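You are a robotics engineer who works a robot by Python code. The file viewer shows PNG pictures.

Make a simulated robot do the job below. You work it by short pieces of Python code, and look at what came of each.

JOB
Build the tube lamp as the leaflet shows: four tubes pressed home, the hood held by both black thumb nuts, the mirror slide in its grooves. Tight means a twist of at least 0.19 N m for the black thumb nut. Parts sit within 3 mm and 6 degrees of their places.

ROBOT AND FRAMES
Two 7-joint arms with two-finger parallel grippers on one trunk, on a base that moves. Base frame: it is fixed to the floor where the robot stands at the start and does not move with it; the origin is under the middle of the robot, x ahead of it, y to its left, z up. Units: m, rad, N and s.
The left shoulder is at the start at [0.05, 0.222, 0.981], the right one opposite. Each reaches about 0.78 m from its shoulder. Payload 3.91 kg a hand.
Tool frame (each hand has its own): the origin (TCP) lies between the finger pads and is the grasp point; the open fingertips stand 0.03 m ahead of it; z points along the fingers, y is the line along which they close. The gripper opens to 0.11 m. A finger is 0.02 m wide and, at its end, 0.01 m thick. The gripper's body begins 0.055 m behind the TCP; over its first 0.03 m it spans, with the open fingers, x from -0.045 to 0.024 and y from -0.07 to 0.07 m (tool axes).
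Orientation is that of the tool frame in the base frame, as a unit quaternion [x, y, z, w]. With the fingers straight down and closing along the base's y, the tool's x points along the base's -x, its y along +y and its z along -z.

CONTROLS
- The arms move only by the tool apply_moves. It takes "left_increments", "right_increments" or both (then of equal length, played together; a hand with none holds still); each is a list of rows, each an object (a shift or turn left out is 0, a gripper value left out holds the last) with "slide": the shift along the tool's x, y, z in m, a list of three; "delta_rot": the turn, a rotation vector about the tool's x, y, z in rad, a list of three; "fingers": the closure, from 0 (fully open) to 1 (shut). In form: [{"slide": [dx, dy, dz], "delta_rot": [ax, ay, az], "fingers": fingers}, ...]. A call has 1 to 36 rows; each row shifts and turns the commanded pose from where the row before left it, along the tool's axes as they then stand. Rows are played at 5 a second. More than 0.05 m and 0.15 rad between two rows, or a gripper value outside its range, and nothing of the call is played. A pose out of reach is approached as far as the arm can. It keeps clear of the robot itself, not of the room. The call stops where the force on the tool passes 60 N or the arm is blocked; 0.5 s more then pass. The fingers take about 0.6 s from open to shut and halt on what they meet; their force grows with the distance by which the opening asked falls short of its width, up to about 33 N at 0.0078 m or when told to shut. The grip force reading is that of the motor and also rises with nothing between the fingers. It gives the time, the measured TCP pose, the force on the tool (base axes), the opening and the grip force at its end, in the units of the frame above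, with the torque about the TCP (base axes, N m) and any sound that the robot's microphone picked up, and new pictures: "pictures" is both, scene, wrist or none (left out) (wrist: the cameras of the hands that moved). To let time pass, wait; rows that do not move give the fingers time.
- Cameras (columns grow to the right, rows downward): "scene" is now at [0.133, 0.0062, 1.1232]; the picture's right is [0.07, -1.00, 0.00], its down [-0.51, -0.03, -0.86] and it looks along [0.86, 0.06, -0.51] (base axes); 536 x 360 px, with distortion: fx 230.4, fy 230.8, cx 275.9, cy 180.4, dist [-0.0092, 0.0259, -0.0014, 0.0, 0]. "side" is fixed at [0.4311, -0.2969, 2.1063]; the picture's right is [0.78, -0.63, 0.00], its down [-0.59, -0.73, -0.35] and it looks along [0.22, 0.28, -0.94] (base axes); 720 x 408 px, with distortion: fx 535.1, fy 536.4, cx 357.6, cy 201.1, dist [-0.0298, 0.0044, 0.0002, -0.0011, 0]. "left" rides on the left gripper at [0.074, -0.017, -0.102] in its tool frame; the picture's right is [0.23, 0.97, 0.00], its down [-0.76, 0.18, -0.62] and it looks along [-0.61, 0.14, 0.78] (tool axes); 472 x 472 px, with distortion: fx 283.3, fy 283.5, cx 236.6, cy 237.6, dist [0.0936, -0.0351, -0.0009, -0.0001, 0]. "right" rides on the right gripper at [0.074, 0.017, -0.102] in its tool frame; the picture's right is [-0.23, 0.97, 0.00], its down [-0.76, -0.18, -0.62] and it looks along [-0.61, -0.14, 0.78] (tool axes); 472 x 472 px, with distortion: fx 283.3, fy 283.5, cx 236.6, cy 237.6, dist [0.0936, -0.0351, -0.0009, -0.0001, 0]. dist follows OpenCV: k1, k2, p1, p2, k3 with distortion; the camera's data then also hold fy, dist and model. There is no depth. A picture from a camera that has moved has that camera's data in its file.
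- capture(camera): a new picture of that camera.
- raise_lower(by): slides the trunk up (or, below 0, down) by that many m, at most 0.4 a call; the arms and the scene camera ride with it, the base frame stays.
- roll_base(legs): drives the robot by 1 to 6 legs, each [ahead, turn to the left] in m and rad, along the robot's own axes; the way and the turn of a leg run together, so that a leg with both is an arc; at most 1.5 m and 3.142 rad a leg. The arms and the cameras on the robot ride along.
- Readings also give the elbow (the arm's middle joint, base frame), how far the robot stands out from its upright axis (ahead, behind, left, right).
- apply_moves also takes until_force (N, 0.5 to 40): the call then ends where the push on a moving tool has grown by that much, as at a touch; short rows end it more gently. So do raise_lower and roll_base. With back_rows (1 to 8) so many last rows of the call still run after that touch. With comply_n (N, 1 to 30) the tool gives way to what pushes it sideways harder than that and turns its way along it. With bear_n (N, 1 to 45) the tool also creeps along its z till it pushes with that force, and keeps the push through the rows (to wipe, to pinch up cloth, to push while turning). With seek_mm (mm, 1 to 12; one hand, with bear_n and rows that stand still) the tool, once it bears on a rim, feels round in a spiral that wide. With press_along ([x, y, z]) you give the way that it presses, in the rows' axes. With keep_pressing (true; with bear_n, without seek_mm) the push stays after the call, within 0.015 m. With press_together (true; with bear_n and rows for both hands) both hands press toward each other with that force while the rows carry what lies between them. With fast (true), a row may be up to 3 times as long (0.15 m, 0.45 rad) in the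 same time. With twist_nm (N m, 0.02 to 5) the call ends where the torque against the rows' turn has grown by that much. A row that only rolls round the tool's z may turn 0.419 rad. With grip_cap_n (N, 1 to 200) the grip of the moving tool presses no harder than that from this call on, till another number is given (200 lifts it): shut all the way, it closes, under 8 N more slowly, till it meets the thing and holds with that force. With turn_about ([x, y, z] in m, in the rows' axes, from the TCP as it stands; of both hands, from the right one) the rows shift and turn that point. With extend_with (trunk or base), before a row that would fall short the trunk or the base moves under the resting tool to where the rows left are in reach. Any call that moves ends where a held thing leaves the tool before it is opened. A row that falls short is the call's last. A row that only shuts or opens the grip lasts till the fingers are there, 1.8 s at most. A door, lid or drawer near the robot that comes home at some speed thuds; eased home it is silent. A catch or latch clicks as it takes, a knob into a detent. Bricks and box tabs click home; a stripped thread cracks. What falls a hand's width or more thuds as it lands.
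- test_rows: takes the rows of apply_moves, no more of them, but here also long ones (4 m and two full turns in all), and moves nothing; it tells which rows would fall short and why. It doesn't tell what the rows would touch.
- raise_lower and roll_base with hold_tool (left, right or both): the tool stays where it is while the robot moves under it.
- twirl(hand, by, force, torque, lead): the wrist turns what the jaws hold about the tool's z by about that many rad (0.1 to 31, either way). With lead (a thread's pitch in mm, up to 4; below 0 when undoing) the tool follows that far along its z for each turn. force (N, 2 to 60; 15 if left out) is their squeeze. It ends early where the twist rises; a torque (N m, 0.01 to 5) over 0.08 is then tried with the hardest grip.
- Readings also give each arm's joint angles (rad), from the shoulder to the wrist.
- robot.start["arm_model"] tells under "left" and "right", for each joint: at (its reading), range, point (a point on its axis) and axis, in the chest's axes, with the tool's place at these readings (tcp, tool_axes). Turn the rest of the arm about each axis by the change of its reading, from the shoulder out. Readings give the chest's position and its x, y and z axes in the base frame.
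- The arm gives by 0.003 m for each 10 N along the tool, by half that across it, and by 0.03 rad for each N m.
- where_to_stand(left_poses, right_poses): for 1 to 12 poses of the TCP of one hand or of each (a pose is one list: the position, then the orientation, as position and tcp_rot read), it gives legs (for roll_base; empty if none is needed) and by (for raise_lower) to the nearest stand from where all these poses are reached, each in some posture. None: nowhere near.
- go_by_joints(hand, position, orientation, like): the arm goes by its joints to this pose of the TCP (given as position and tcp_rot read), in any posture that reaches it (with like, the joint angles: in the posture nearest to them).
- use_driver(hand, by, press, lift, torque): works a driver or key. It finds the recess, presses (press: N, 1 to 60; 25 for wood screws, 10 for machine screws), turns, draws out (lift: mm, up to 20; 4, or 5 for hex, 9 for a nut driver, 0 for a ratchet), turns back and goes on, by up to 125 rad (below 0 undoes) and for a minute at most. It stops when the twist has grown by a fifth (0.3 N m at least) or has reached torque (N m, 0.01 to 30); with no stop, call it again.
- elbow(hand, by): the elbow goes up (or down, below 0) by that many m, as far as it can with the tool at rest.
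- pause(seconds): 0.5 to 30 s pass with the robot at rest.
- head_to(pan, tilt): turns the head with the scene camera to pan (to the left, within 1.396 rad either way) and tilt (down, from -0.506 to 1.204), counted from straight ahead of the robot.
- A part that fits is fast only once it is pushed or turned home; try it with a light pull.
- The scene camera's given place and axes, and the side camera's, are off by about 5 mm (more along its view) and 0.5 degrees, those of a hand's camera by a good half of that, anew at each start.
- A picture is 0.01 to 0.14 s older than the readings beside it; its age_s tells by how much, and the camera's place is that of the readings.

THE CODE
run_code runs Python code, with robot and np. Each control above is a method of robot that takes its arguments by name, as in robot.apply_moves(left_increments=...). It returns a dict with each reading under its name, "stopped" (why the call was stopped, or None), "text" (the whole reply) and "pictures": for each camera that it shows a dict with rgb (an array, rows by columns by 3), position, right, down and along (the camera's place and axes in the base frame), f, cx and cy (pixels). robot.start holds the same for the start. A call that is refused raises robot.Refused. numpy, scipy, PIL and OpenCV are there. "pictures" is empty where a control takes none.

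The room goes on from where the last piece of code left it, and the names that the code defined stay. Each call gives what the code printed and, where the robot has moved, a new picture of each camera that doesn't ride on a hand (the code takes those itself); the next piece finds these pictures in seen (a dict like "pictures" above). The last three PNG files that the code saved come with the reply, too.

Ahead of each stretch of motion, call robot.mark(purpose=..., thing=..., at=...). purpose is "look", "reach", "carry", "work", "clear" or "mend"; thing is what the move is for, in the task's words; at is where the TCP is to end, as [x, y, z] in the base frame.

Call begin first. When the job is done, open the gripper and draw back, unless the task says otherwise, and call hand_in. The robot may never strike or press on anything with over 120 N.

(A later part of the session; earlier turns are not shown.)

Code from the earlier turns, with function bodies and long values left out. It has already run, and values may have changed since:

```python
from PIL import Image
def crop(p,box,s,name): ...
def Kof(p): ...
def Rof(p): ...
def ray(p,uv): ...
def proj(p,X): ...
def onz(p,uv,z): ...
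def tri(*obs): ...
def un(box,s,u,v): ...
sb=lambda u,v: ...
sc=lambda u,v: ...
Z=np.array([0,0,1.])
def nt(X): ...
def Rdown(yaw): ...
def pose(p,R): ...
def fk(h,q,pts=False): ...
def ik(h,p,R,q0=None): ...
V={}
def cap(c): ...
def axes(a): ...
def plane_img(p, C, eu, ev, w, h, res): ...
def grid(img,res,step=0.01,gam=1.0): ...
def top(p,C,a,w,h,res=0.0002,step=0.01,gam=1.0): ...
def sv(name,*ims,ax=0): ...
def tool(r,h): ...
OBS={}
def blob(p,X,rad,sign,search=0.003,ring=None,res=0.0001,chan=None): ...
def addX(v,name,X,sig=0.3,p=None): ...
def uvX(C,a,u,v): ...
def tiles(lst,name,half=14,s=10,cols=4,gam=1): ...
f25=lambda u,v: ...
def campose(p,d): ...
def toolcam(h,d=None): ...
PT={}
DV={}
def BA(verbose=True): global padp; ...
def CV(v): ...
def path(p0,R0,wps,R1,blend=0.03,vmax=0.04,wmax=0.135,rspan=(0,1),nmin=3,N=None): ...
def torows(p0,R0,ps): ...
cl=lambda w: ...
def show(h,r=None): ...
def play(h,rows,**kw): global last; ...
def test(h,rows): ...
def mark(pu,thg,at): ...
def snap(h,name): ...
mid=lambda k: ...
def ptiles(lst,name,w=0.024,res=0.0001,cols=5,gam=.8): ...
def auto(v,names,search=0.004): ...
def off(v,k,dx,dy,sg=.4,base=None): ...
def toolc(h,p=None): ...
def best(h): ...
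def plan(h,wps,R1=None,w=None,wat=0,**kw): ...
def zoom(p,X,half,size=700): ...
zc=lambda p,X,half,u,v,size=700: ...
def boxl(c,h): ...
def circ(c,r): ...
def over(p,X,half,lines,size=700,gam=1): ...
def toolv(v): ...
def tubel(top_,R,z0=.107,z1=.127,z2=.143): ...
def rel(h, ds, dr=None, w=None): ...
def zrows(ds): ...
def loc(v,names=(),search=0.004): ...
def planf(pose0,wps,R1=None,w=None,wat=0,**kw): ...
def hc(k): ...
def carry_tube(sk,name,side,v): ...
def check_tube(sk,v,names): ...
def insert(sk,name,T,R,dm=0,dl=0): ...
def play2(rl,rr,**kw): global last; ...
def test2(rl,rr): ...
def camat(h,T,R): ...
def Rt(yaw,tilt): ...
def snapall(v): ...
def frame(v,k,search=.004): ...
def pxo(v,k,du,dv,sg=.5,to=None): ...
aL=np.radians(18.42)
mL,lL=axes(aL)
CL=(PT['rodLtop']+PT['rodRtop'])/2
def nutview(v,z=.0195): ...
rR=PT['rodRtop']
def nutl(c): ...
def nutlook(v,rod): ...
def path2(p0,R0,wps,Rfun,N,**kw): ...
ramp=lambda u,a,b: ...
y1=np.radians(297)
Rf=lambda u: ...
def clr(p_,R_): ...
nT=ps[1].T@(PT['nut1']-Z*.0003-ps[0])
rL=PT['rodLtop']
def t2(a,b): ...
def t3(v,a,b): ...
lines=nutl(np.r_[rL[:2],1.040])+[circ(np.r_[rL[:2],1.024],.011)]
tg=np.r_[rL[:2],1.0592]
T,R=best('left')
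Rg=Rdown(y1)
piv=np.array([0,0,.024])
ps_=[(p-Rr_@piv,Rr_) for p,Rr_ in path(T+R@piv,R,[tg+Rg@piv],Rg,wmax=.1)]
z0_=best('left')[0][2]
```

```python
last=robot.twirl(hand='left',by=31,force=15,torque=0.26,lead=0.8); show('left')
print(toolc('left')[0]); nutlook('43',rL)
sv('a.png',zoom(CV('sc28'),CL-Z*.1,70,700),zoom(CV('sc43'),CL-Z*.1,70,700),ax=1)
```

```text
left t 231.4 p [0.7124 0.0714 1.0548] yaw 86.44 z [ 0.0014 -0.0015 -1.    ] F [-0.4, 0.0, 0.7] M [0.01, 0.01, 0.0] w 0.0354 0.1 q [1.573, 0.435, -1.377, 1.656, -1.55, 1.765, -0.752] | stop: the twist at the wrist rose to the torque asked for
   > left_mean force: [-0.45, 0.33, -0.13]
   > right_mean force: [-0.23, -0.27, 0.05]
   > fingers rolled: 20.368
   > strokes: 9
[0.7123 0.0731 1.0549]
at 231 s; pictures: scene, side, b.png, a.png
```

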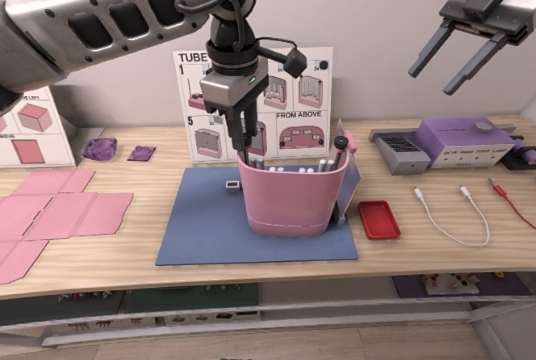

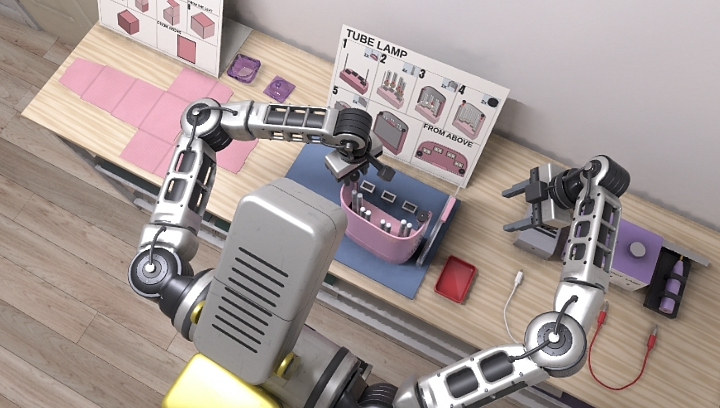

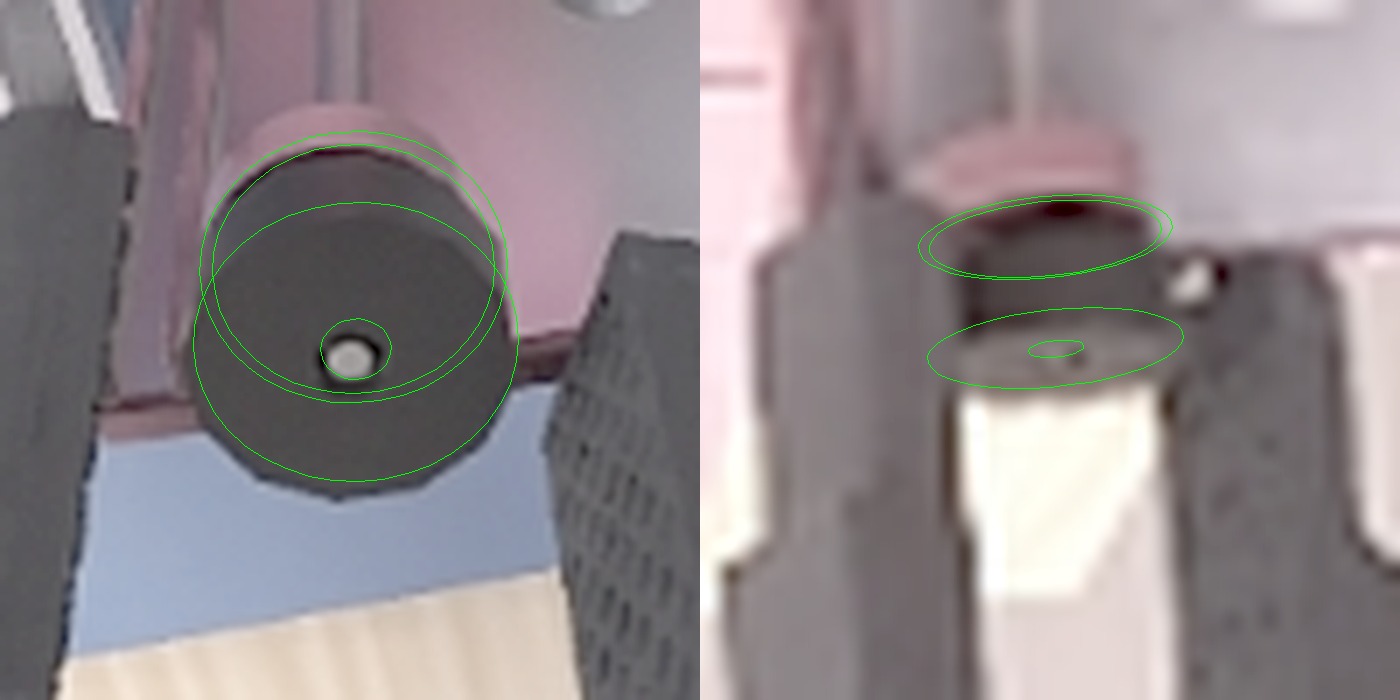

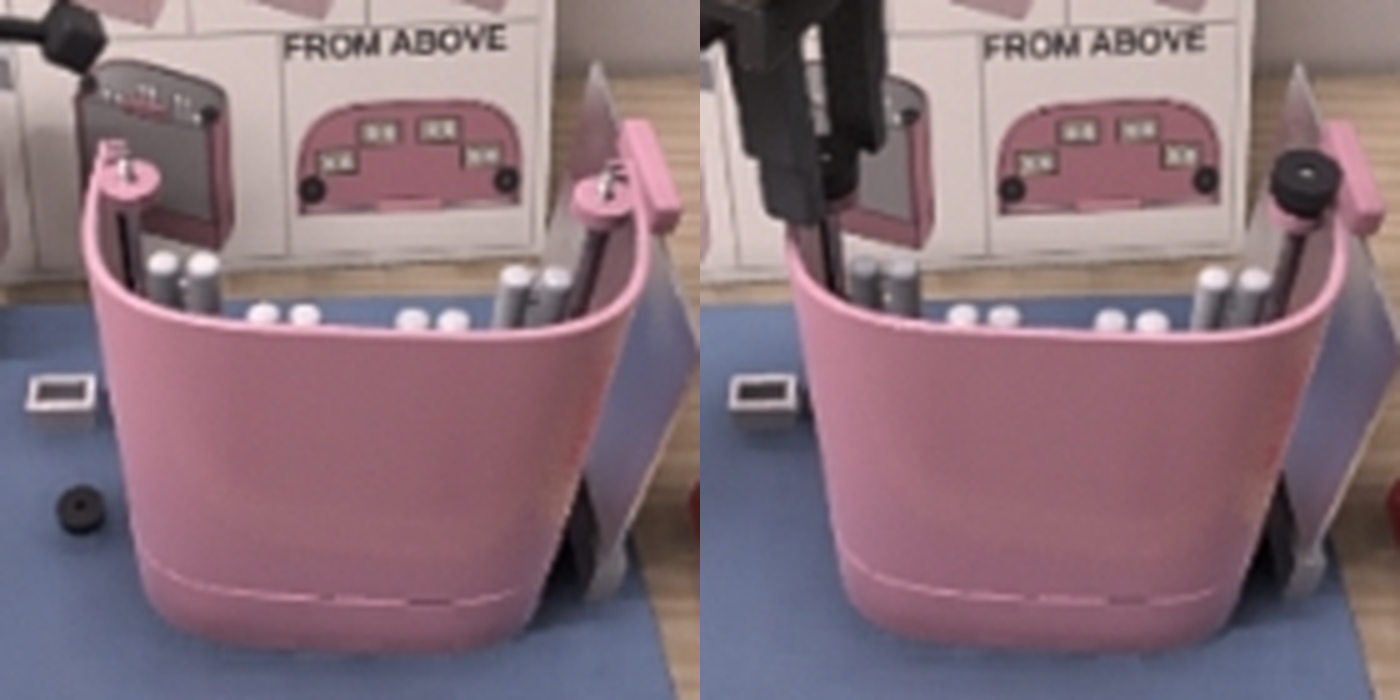

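```python
tab=(PT['slN']+PT['slF'])/2; d=PT['slF']-PT['slN']; aS=np.arctan2(d[1],d[0]); print(np.degrees(aS),np.linalg.norm(d))
T,R=best('left')
wl=CL+mL*.045+lL*.205; wl[2]=1.13
rl=plan('left',[T+Z*.07,wl],Rdown(aL),vmax=.03,blend=.035,rspan=(.2,1))
gS=np.r_[tab[:2],1.004]
rr=plan('right',[gS+Z*.115,gS+Z*.045],Rdown(aS-np.pi),w=.03,wat=3,vmax=.03,blend=.05,rspan=(0,.75))
test2(rl,rr)
mark('reach','mirror slide',gS)
play2(rl,rr); snapall('44')
crop(V['L44'],(0,0,472,340),2.5,'a.png');crop(V['R44'],(0,0,472,340),2.5,'b.png');crop(V['side44'],(290,130,490,290),6,'c.png')
```

```text
23.352801216539316 0.18741773888381721
15 every row is in reach
left t 234.8 p [0.7169 0.2002 1.1299] yaw 18.53 z [-0.002  -0.0003 -1.    ] F [-0.1, -0.2, 0.2] M [0.03, -0.02, -0.02] w 0.0354 0.1 q [1.819, 0.644, -1.497, 1.461, -1.389, 1.813, -2.316] | stop: None
   > left joints allow a turn about the tool's z of: [0.698, -5.411]
   > right joints allow a turn about the tool's z of: [2.443, -3.84]
right t 234.8 p [ 0.8348 -0.1023  1.0486] yaw -156.57 z [-0.0039 -0.0008 -1.    ] F [-0.2, -0.2, -0.3] M [0.0, -0.01, 0.02] w 0.0303 0.2 q [2.0, 0.466, -2.042, 1.473, -1.152, 1.365, 0.805] | stop: None
   > left joints allow a turn about the tool's z of: [0.698, -5.411]
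   > right joints allow a turn about the tool's z of: [2.443, -3.84]
at 235 s; pictures: scene, side, a.png, b.png, c.png
```

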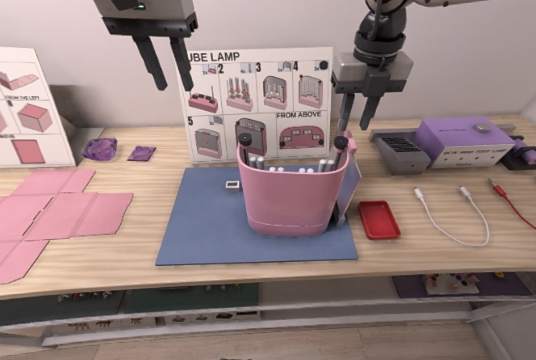

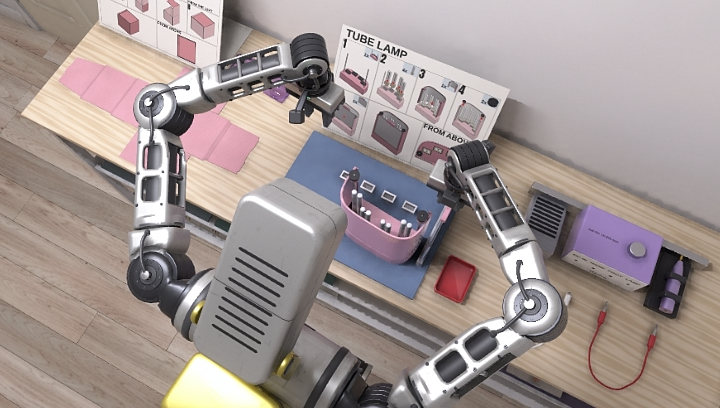

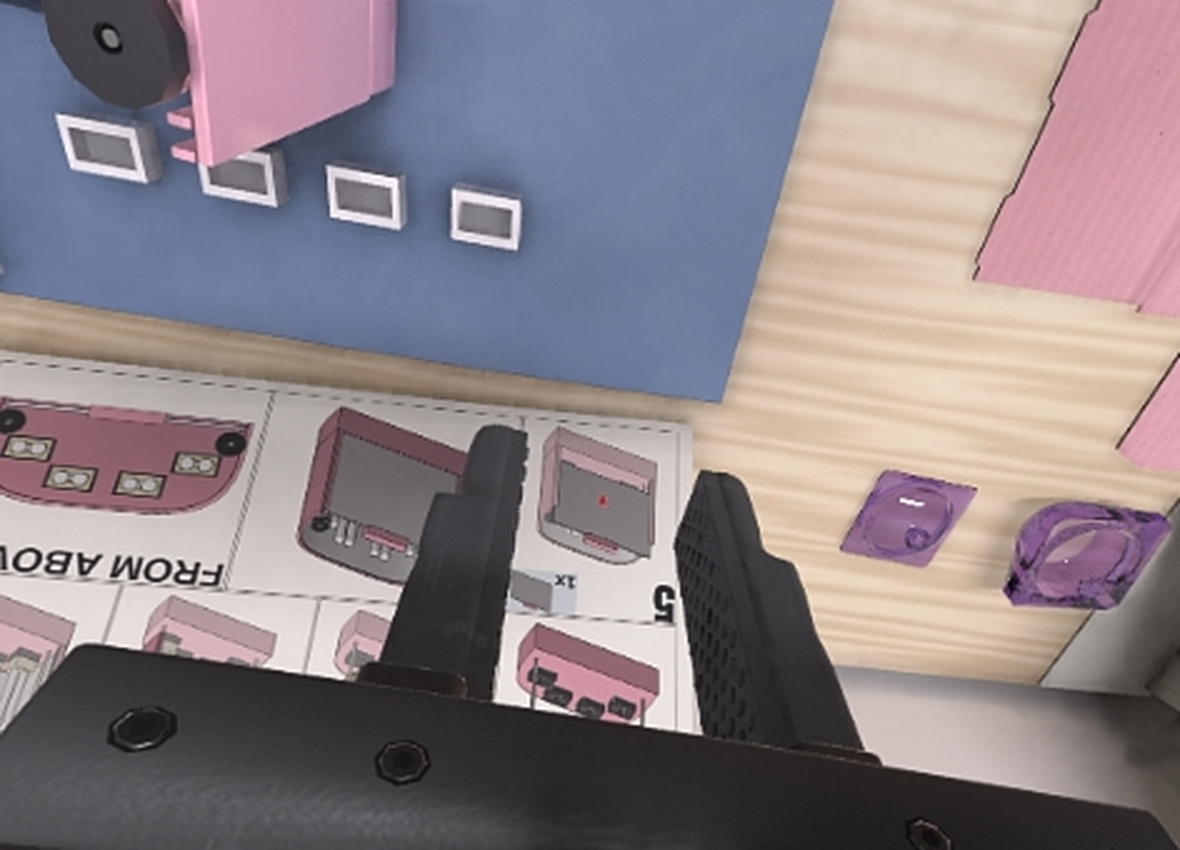

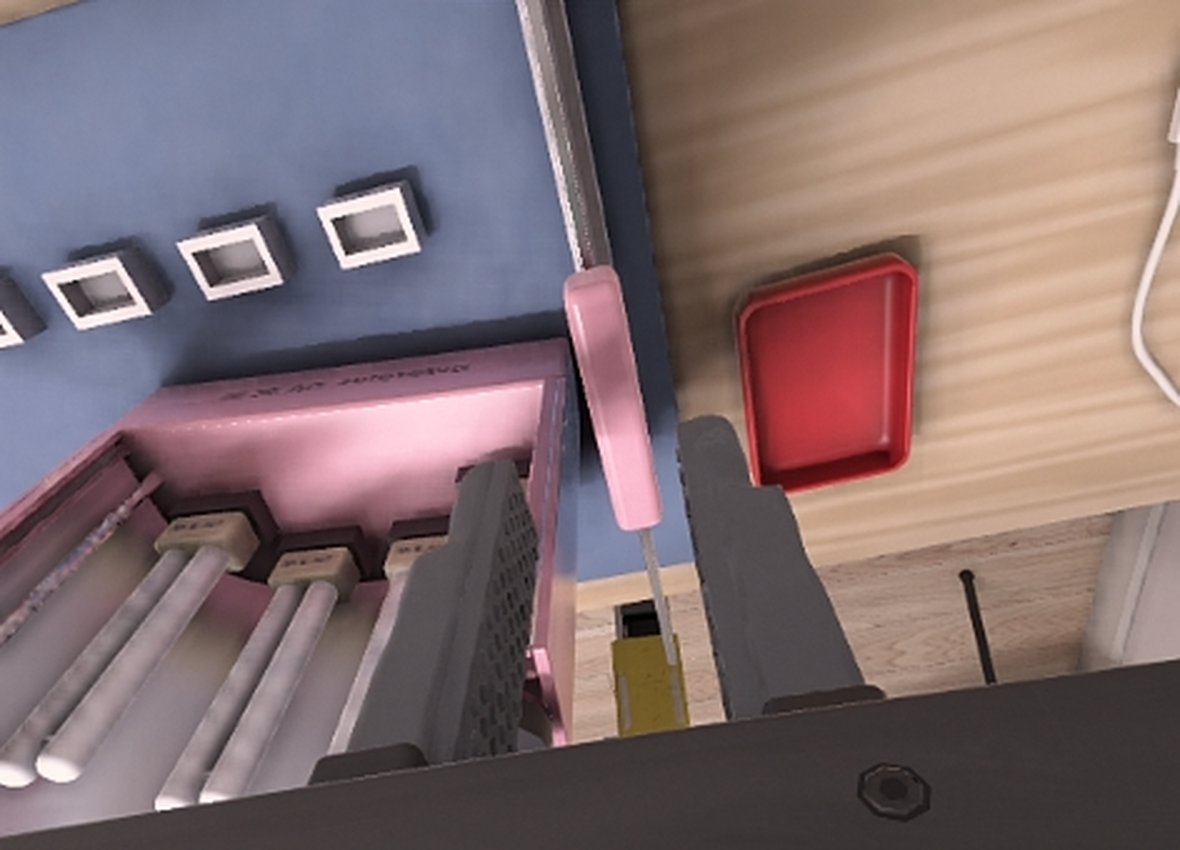

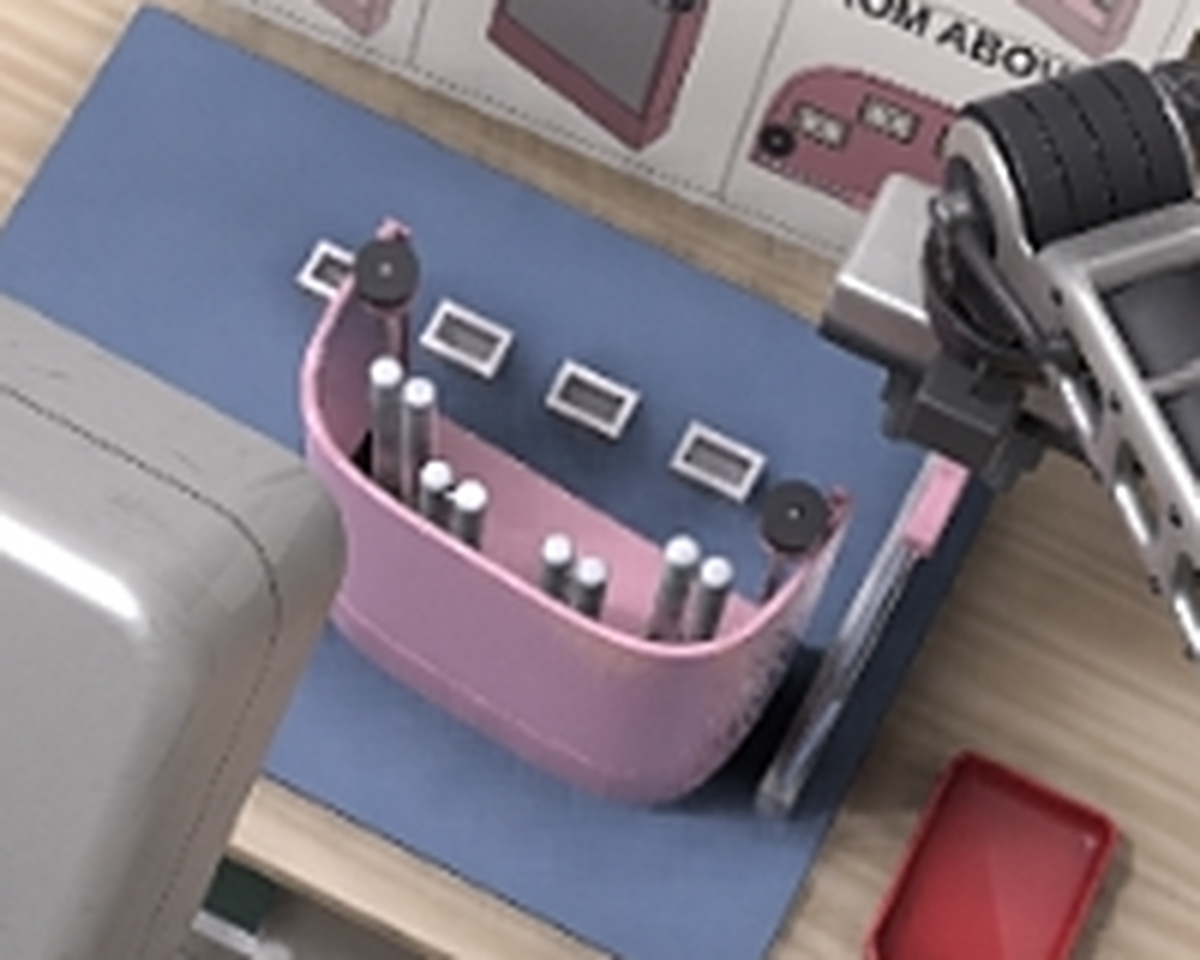

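```python
for i in(2,3,4): frame('R44',f'h{i}')
OBS[('R44','slN')]=(f25(673,665),.7)
ps=loc('R44')
for i in(1,2,4): frame('L44',f'h{i}')
loc('L44')
nS,tS=axes(aS)
sv('a.png',grid(plane_img(CV('R22'),np.r_[tab[:2],.91],nS,-Z,.21,.2,.0002),.0002))
sv('b.png',top(CV('R44'),np.r_[tab[:2],.993],aS,.03,.2,.0002),top(CV('R44'),tab,aS,.03,.2,.0002),top(CV('R17'),np.r_[tab[:2],.993],aS,.03,.2,.0002),ax=1)
cL=np.r_[rL[:2],1.024];cR=np.r_[rR[:2],1.024]
sv('c.png',np.concatenate([top(CV('L44'),cL+mL*.008,aL,.04,.04,.0001,.005),top(CV('L38'),cL+mL*.008,aL,.04,.04,.0001,.005),top(CV('L31'),cR+mL*.008,aL,.04,.04,.0001,.005)],1),
 np.concatenate([top(CV('L44'),rL,aL,.04,.04,.0001,.005),top(CV('side44'),rL,aL,.04,.04,.0001,.005),top(CV('side44'),rR,aL,.04,.04,.0001,.005)],1))
```

```text
R44 h2 -0.4 0.7 123
R44 h3 -0.2 0.6 125
R44 h4 -0.2 0.6 123
loc R44 [-0.5 -0.5  0.5  0.6 -0.1  1.2] res 3.2 T [ 0.8347 -0.1023  1.0487] z [-0.0049 -0.002  -1.    ]
L44 h1 -0.7 0.7 104
L44 h2 -0.6 0.7 110
L44 h4 -0.6 0.2 103
loc L44 [-0.2  0.2  0.1 -0.7 -1.2  0.5] res 0.6 T [0.7181 0.2002 1.1301] z [-0.0018 -0.0037 -1.    ]
at 235 s; pictures: a.png, b.png, c.png
```

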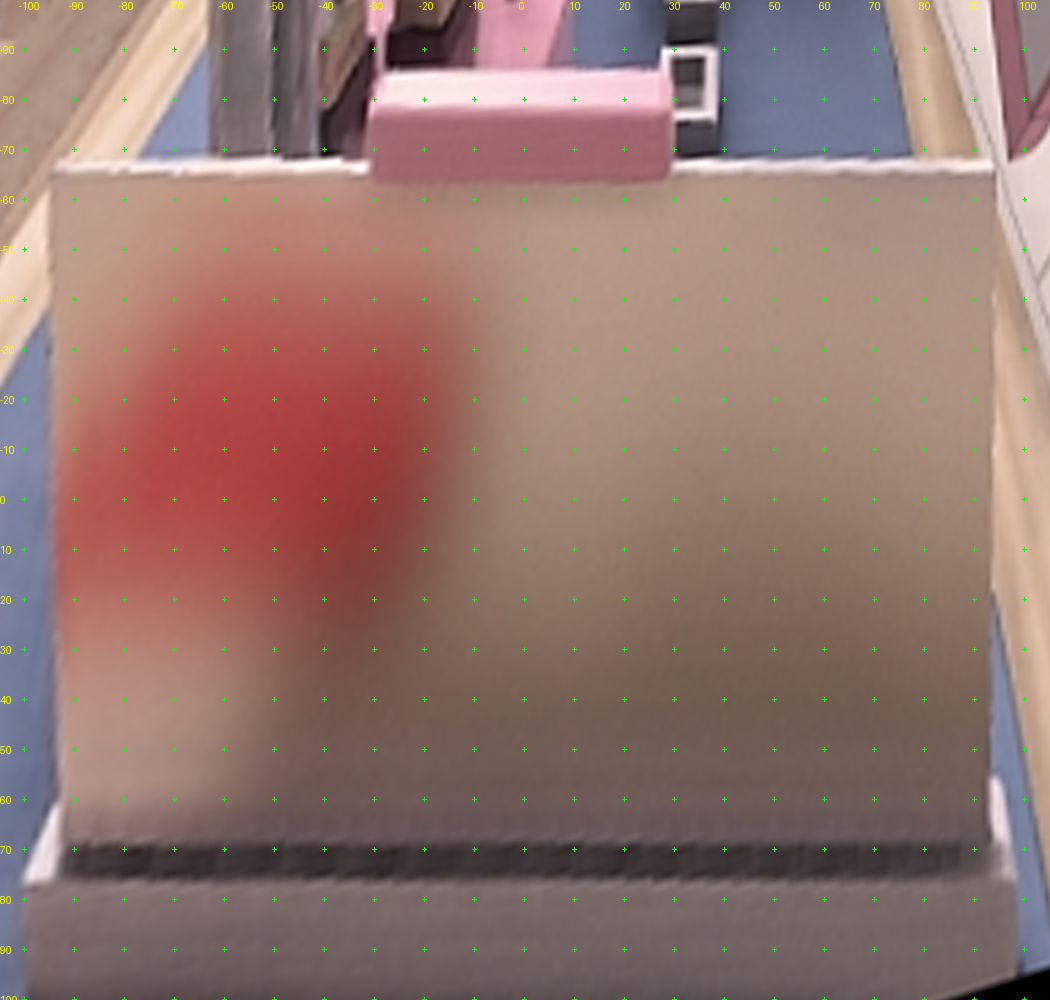

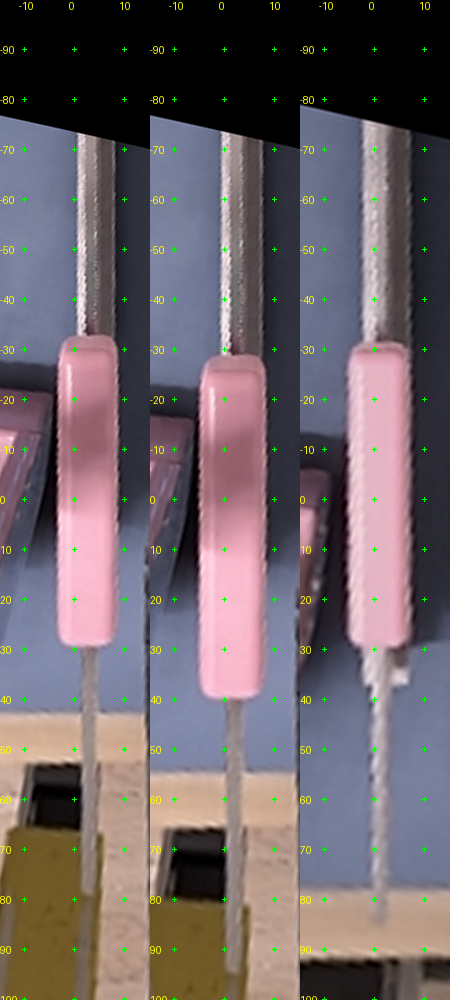

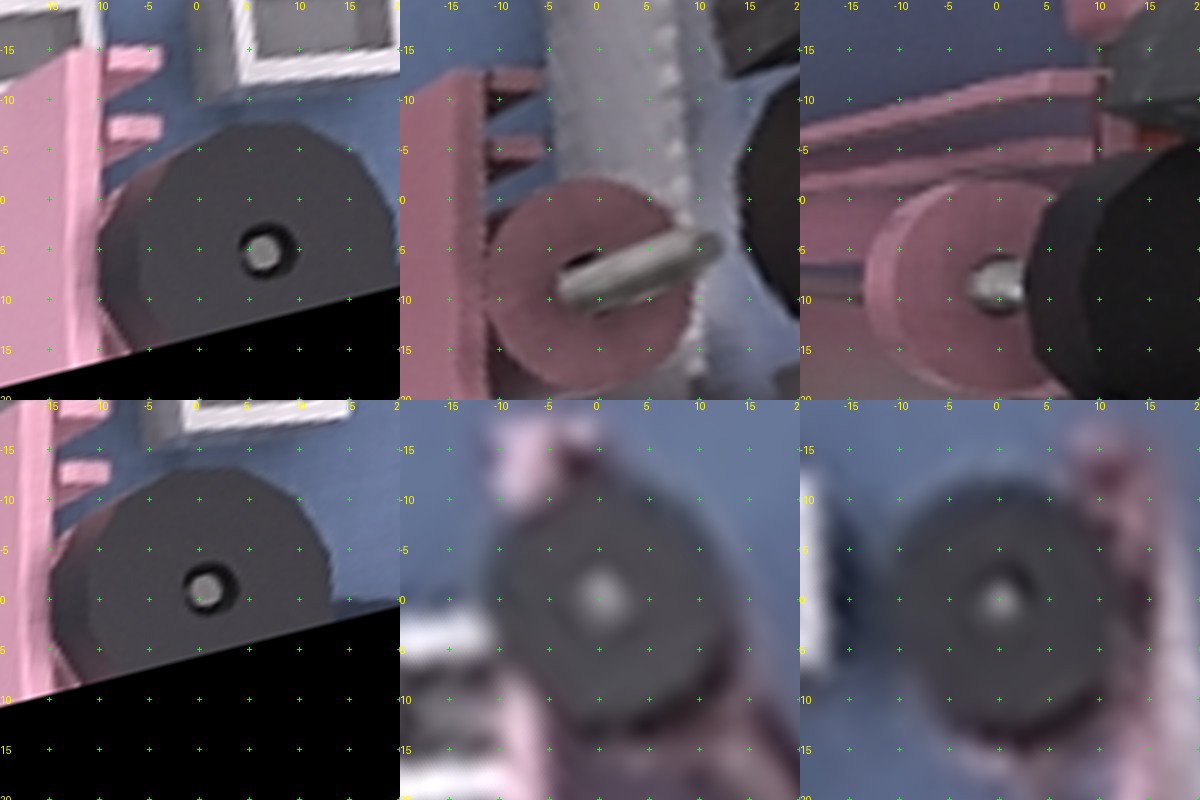

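```python
gS=np.r_[tab[:2],1.004]-tS*.0022-nS*.0002
mark('reach','mirror slide',gS)
play('right',planf(ps,[gS+Z*.025,gS],Rdown(aS-np.pi),w=.026,vmax=.018,rspan=(0,.4)))
snap('right','R45')
assert np.linalg.norm(best('right')[0]-gS)<0.003 and np.linalg.norm(last['right_contact_force'])<3
play('right',[{'fingers':1.0}]); snap('right','R46')
for i in(2,3,4): frame('R46',f'h{i}')
ps=loc('R46');print(gS)
sv('a.png',*[np.array(Image.fromarray(V[k]['rgb']).crop((170,0,350,300)).resize((630,1050),Image.LANCZOS)) for k in('R45','R46')],ax=1)
```

```text
right t 236.0 p [ 0.8355 -0.1072  1.0046] yaw -156.57 z [ 0.0063 -0.0007 -1.    ] F [-0.2, -0.6, -0.4] M [0.03, -0.01, 0.03] w 0.0263 0.1 q [1.946, 0.471, -2.1, 1.504, -1.203, 1.26, 0.824] | stop: None
   > right joints allow a turn about the tool's z of: [2.269, -3.84]
right t 236.5 p [ 0.8358 -0.1056  1.0035] yaw -156.57 z [ 0.0027  0.0067 -1.    ] F [-1.9, 1.0, 0.0] M [0.27, 0.08, -0.03] w 0.0114 33.3 q [1.944, 0.473, -2.098, 1.506, -1.201, 1.255, 0.822] | stop: None
   > left_mean force: [0.36, 0.2, 0.32]
   > right_mean force: [0.03, 0.75, 0.05]
   > right joints allow a turn about the tool's z of: [2.269, -3.84]
R46 h2 -0.6 0.6 98
R46 h3 -0.4 0.4 123
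R46 h4 -0.4 0.5 123
loc R46 [ 0.1 -0.3 -0.   0.6  0.1  0.5] res 0.4 T [ 0.8353 -0.1059  1.0053] z [ 0.0025  0.0091 -1.    ]
[ 0.8358 -0.1059  1.004 ]
at 237 s; pictures: scene, side, a.png
```

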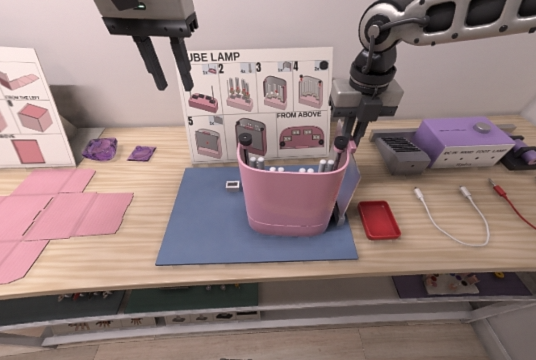

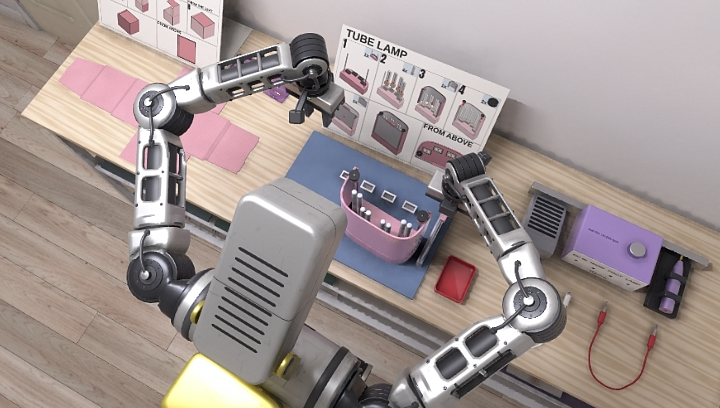

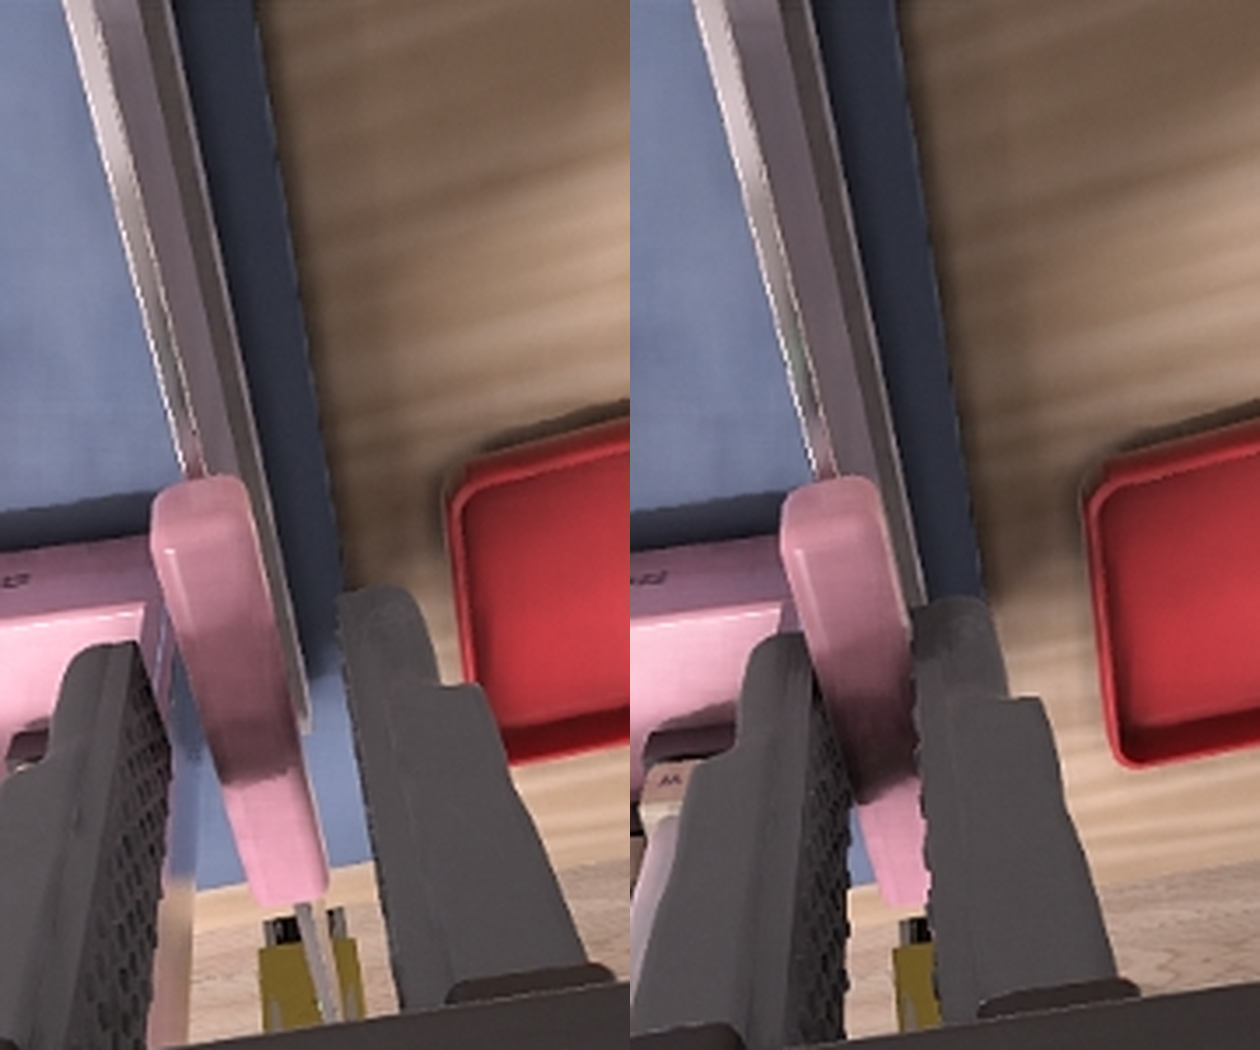

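```python
T,R=ps
gC=CL+mL*.0178-lL*.0004
a=np.r_[gC[:2],1.236]
Rg=Rdown(aL-np.pi/2-.003)
R0_=Rdown(aS-np.pi)
rows=planf((T,R0_),[T+Z*.262,np.r_[gC[:2],1.267],a],Rg,vmax=.028,blend=.035,rspan=(.16,.8))
test('right',rows)
mark('carry','mirror slide',np.r_[gC[:2],1.052])
play('right',rows); snapall('47');DV['L47']=DV['L44']
crop(V['L47'],(0,0,200,150),6,'a.png');crop(V['R47'],(0,0,472,340),2.5,'b.png')
```

```text
20 every row is in reach
right t 240.9 p [ 0.7553 -0.0047  1.236 ] yaw -71.77 z [ 0.004   0.0021 -1.    ] F [-0.7, -0.1, -1.2] M [0.0, -0.02, 0.03] w 0.0111 32.9 q [2.176, 0.145, -1.693, 1.134, -1.014, 1.789, -0.527] | stop: None
   > right joints allow a turn about the tool's z of: [3.84, -2.443]
at 241 s; pictures: scene, side, a.png, b.png
```

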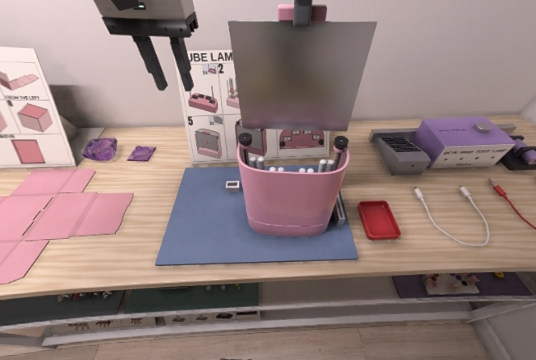

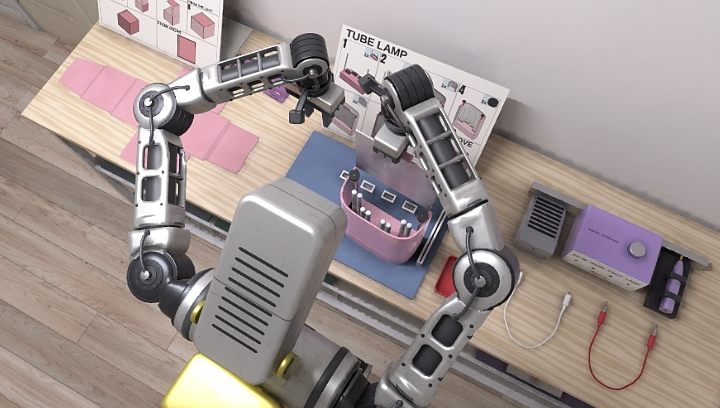

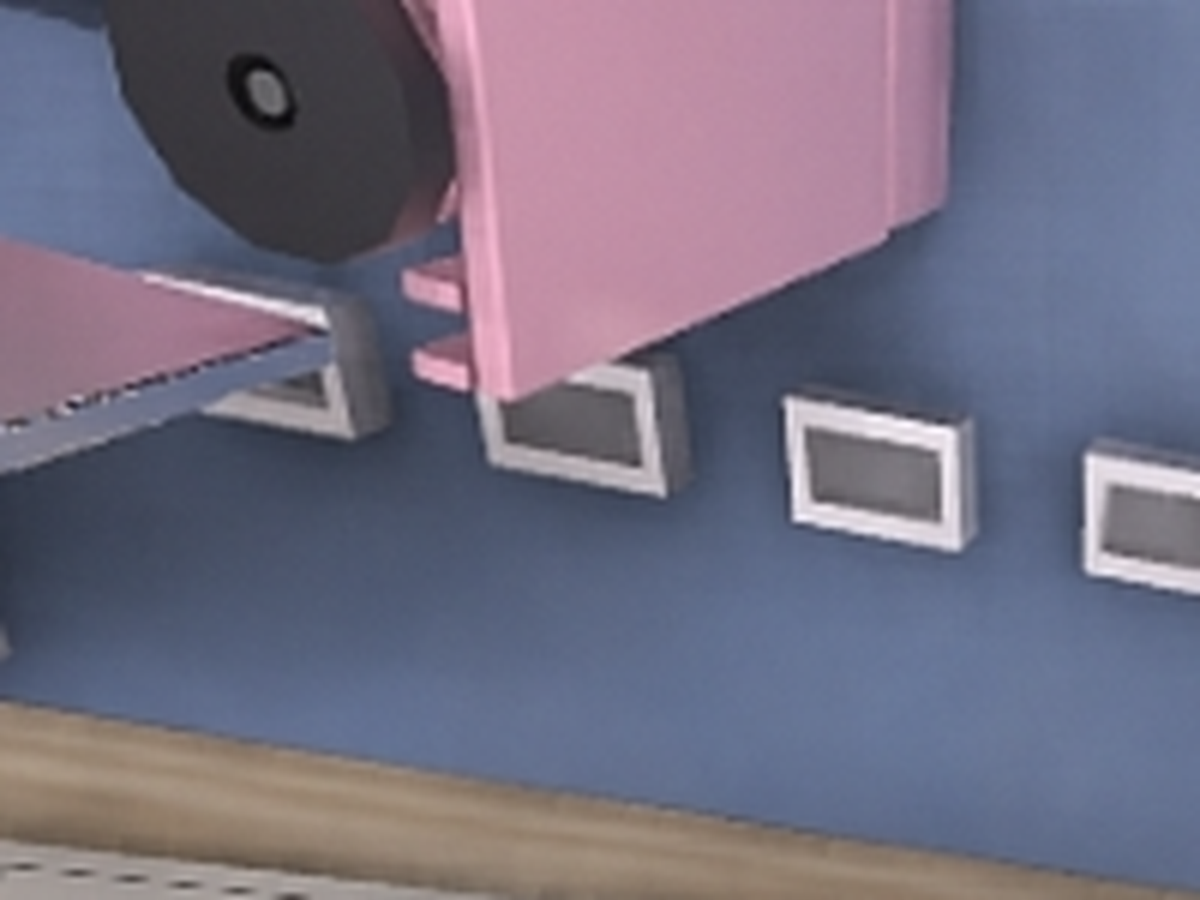

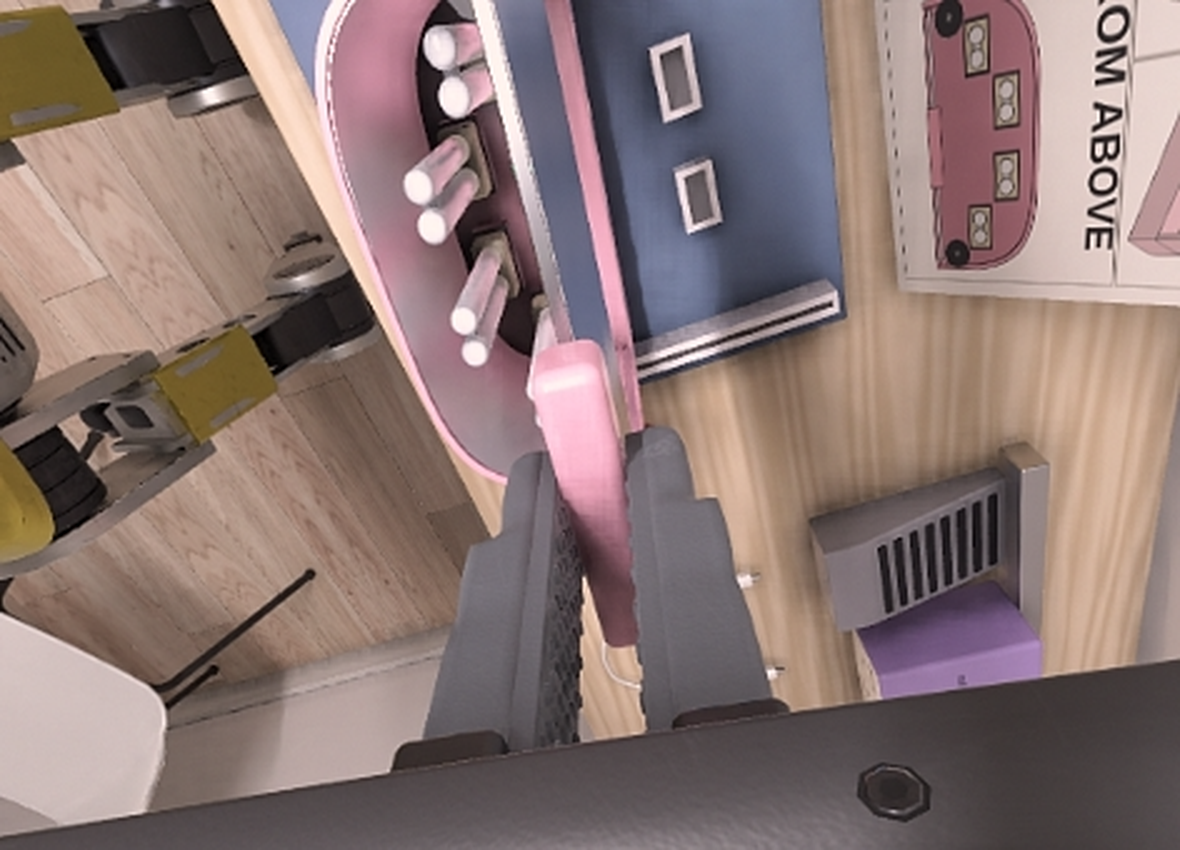

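```python
for i in(3,4): frame('R47',f'h{i}')
ps=loc('R47')
T,R=ps
def pane(T,R,h=.192,w=.0937,t=.0015): return [T+l@R.T for l in boxl([0,0,(h+.028)/2],[w,t,(h-.028)/2])]
BLc=T+R@[.0937,0,.192];BRc=T+R@[-.0937,0,.192];TLc=T+R@[.0937,0,.028];TRc=T+R@[-.0937,0,.028]
print(BLc,BRc)
tl_=[('sc47',BLc-mL*.0015),('sc47',BRc-mL*.0015),('sc47',TLc-mL*.0015),('sc47',TRc-mL*.0015),('L47',BLc),('side47',BLc),('side47',BRc),('R47',BRc),('sc47',rL),('sc47',rR),('side47',rL),('side47',rR)]
tiles([(V[v],proj(CV(v),X)[0],v) for v,X in tl_],'a.png')
sv('b.png',top(CV('R47'),np.r_[gC[:2],1.044],aL,.22,.03,.00018,.005),top(CV('R47'),np.r_[gC[:2],1.024],aL,.22,.03,.00018,.005),top(CV('R47'),np.r_[gC[:2],.860],aL,.22,.03,.00018,.005),top(CV('L47'),np.r_[gC[:2],1.044],aL,.22,.03,.00018,.005),top(CV('L47'),np.r_[gC[:2],1.024],aL,.22,.03,.00018,.005),top(CV('R44'),np.r_[gC[:2],1.024],aL,.22,.03,.00018,.005),top(CV('R43'),np.r_[gC[:2],1.024],aL,.22,.03,.00018,.005))
crop(V['R47'],(215,110,285,190),12,'c.png')
```

```text
R47 h3 0.6 -0.4 105
R47 h4 0.8 -0.5 93
loc R47 [-0.2 -0.1 -0.   0.6 -0.6 -0.4] res 0.3 T [ 0.7562 -0.0041  1.2368] z [ 0.0027  0.0027 -1.    ]
[0.7274 0.0854 1.0449] [ 0.7861 -0.0926  1.0446]
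at 241 s; pictures: a.png, b.png, c.png
```

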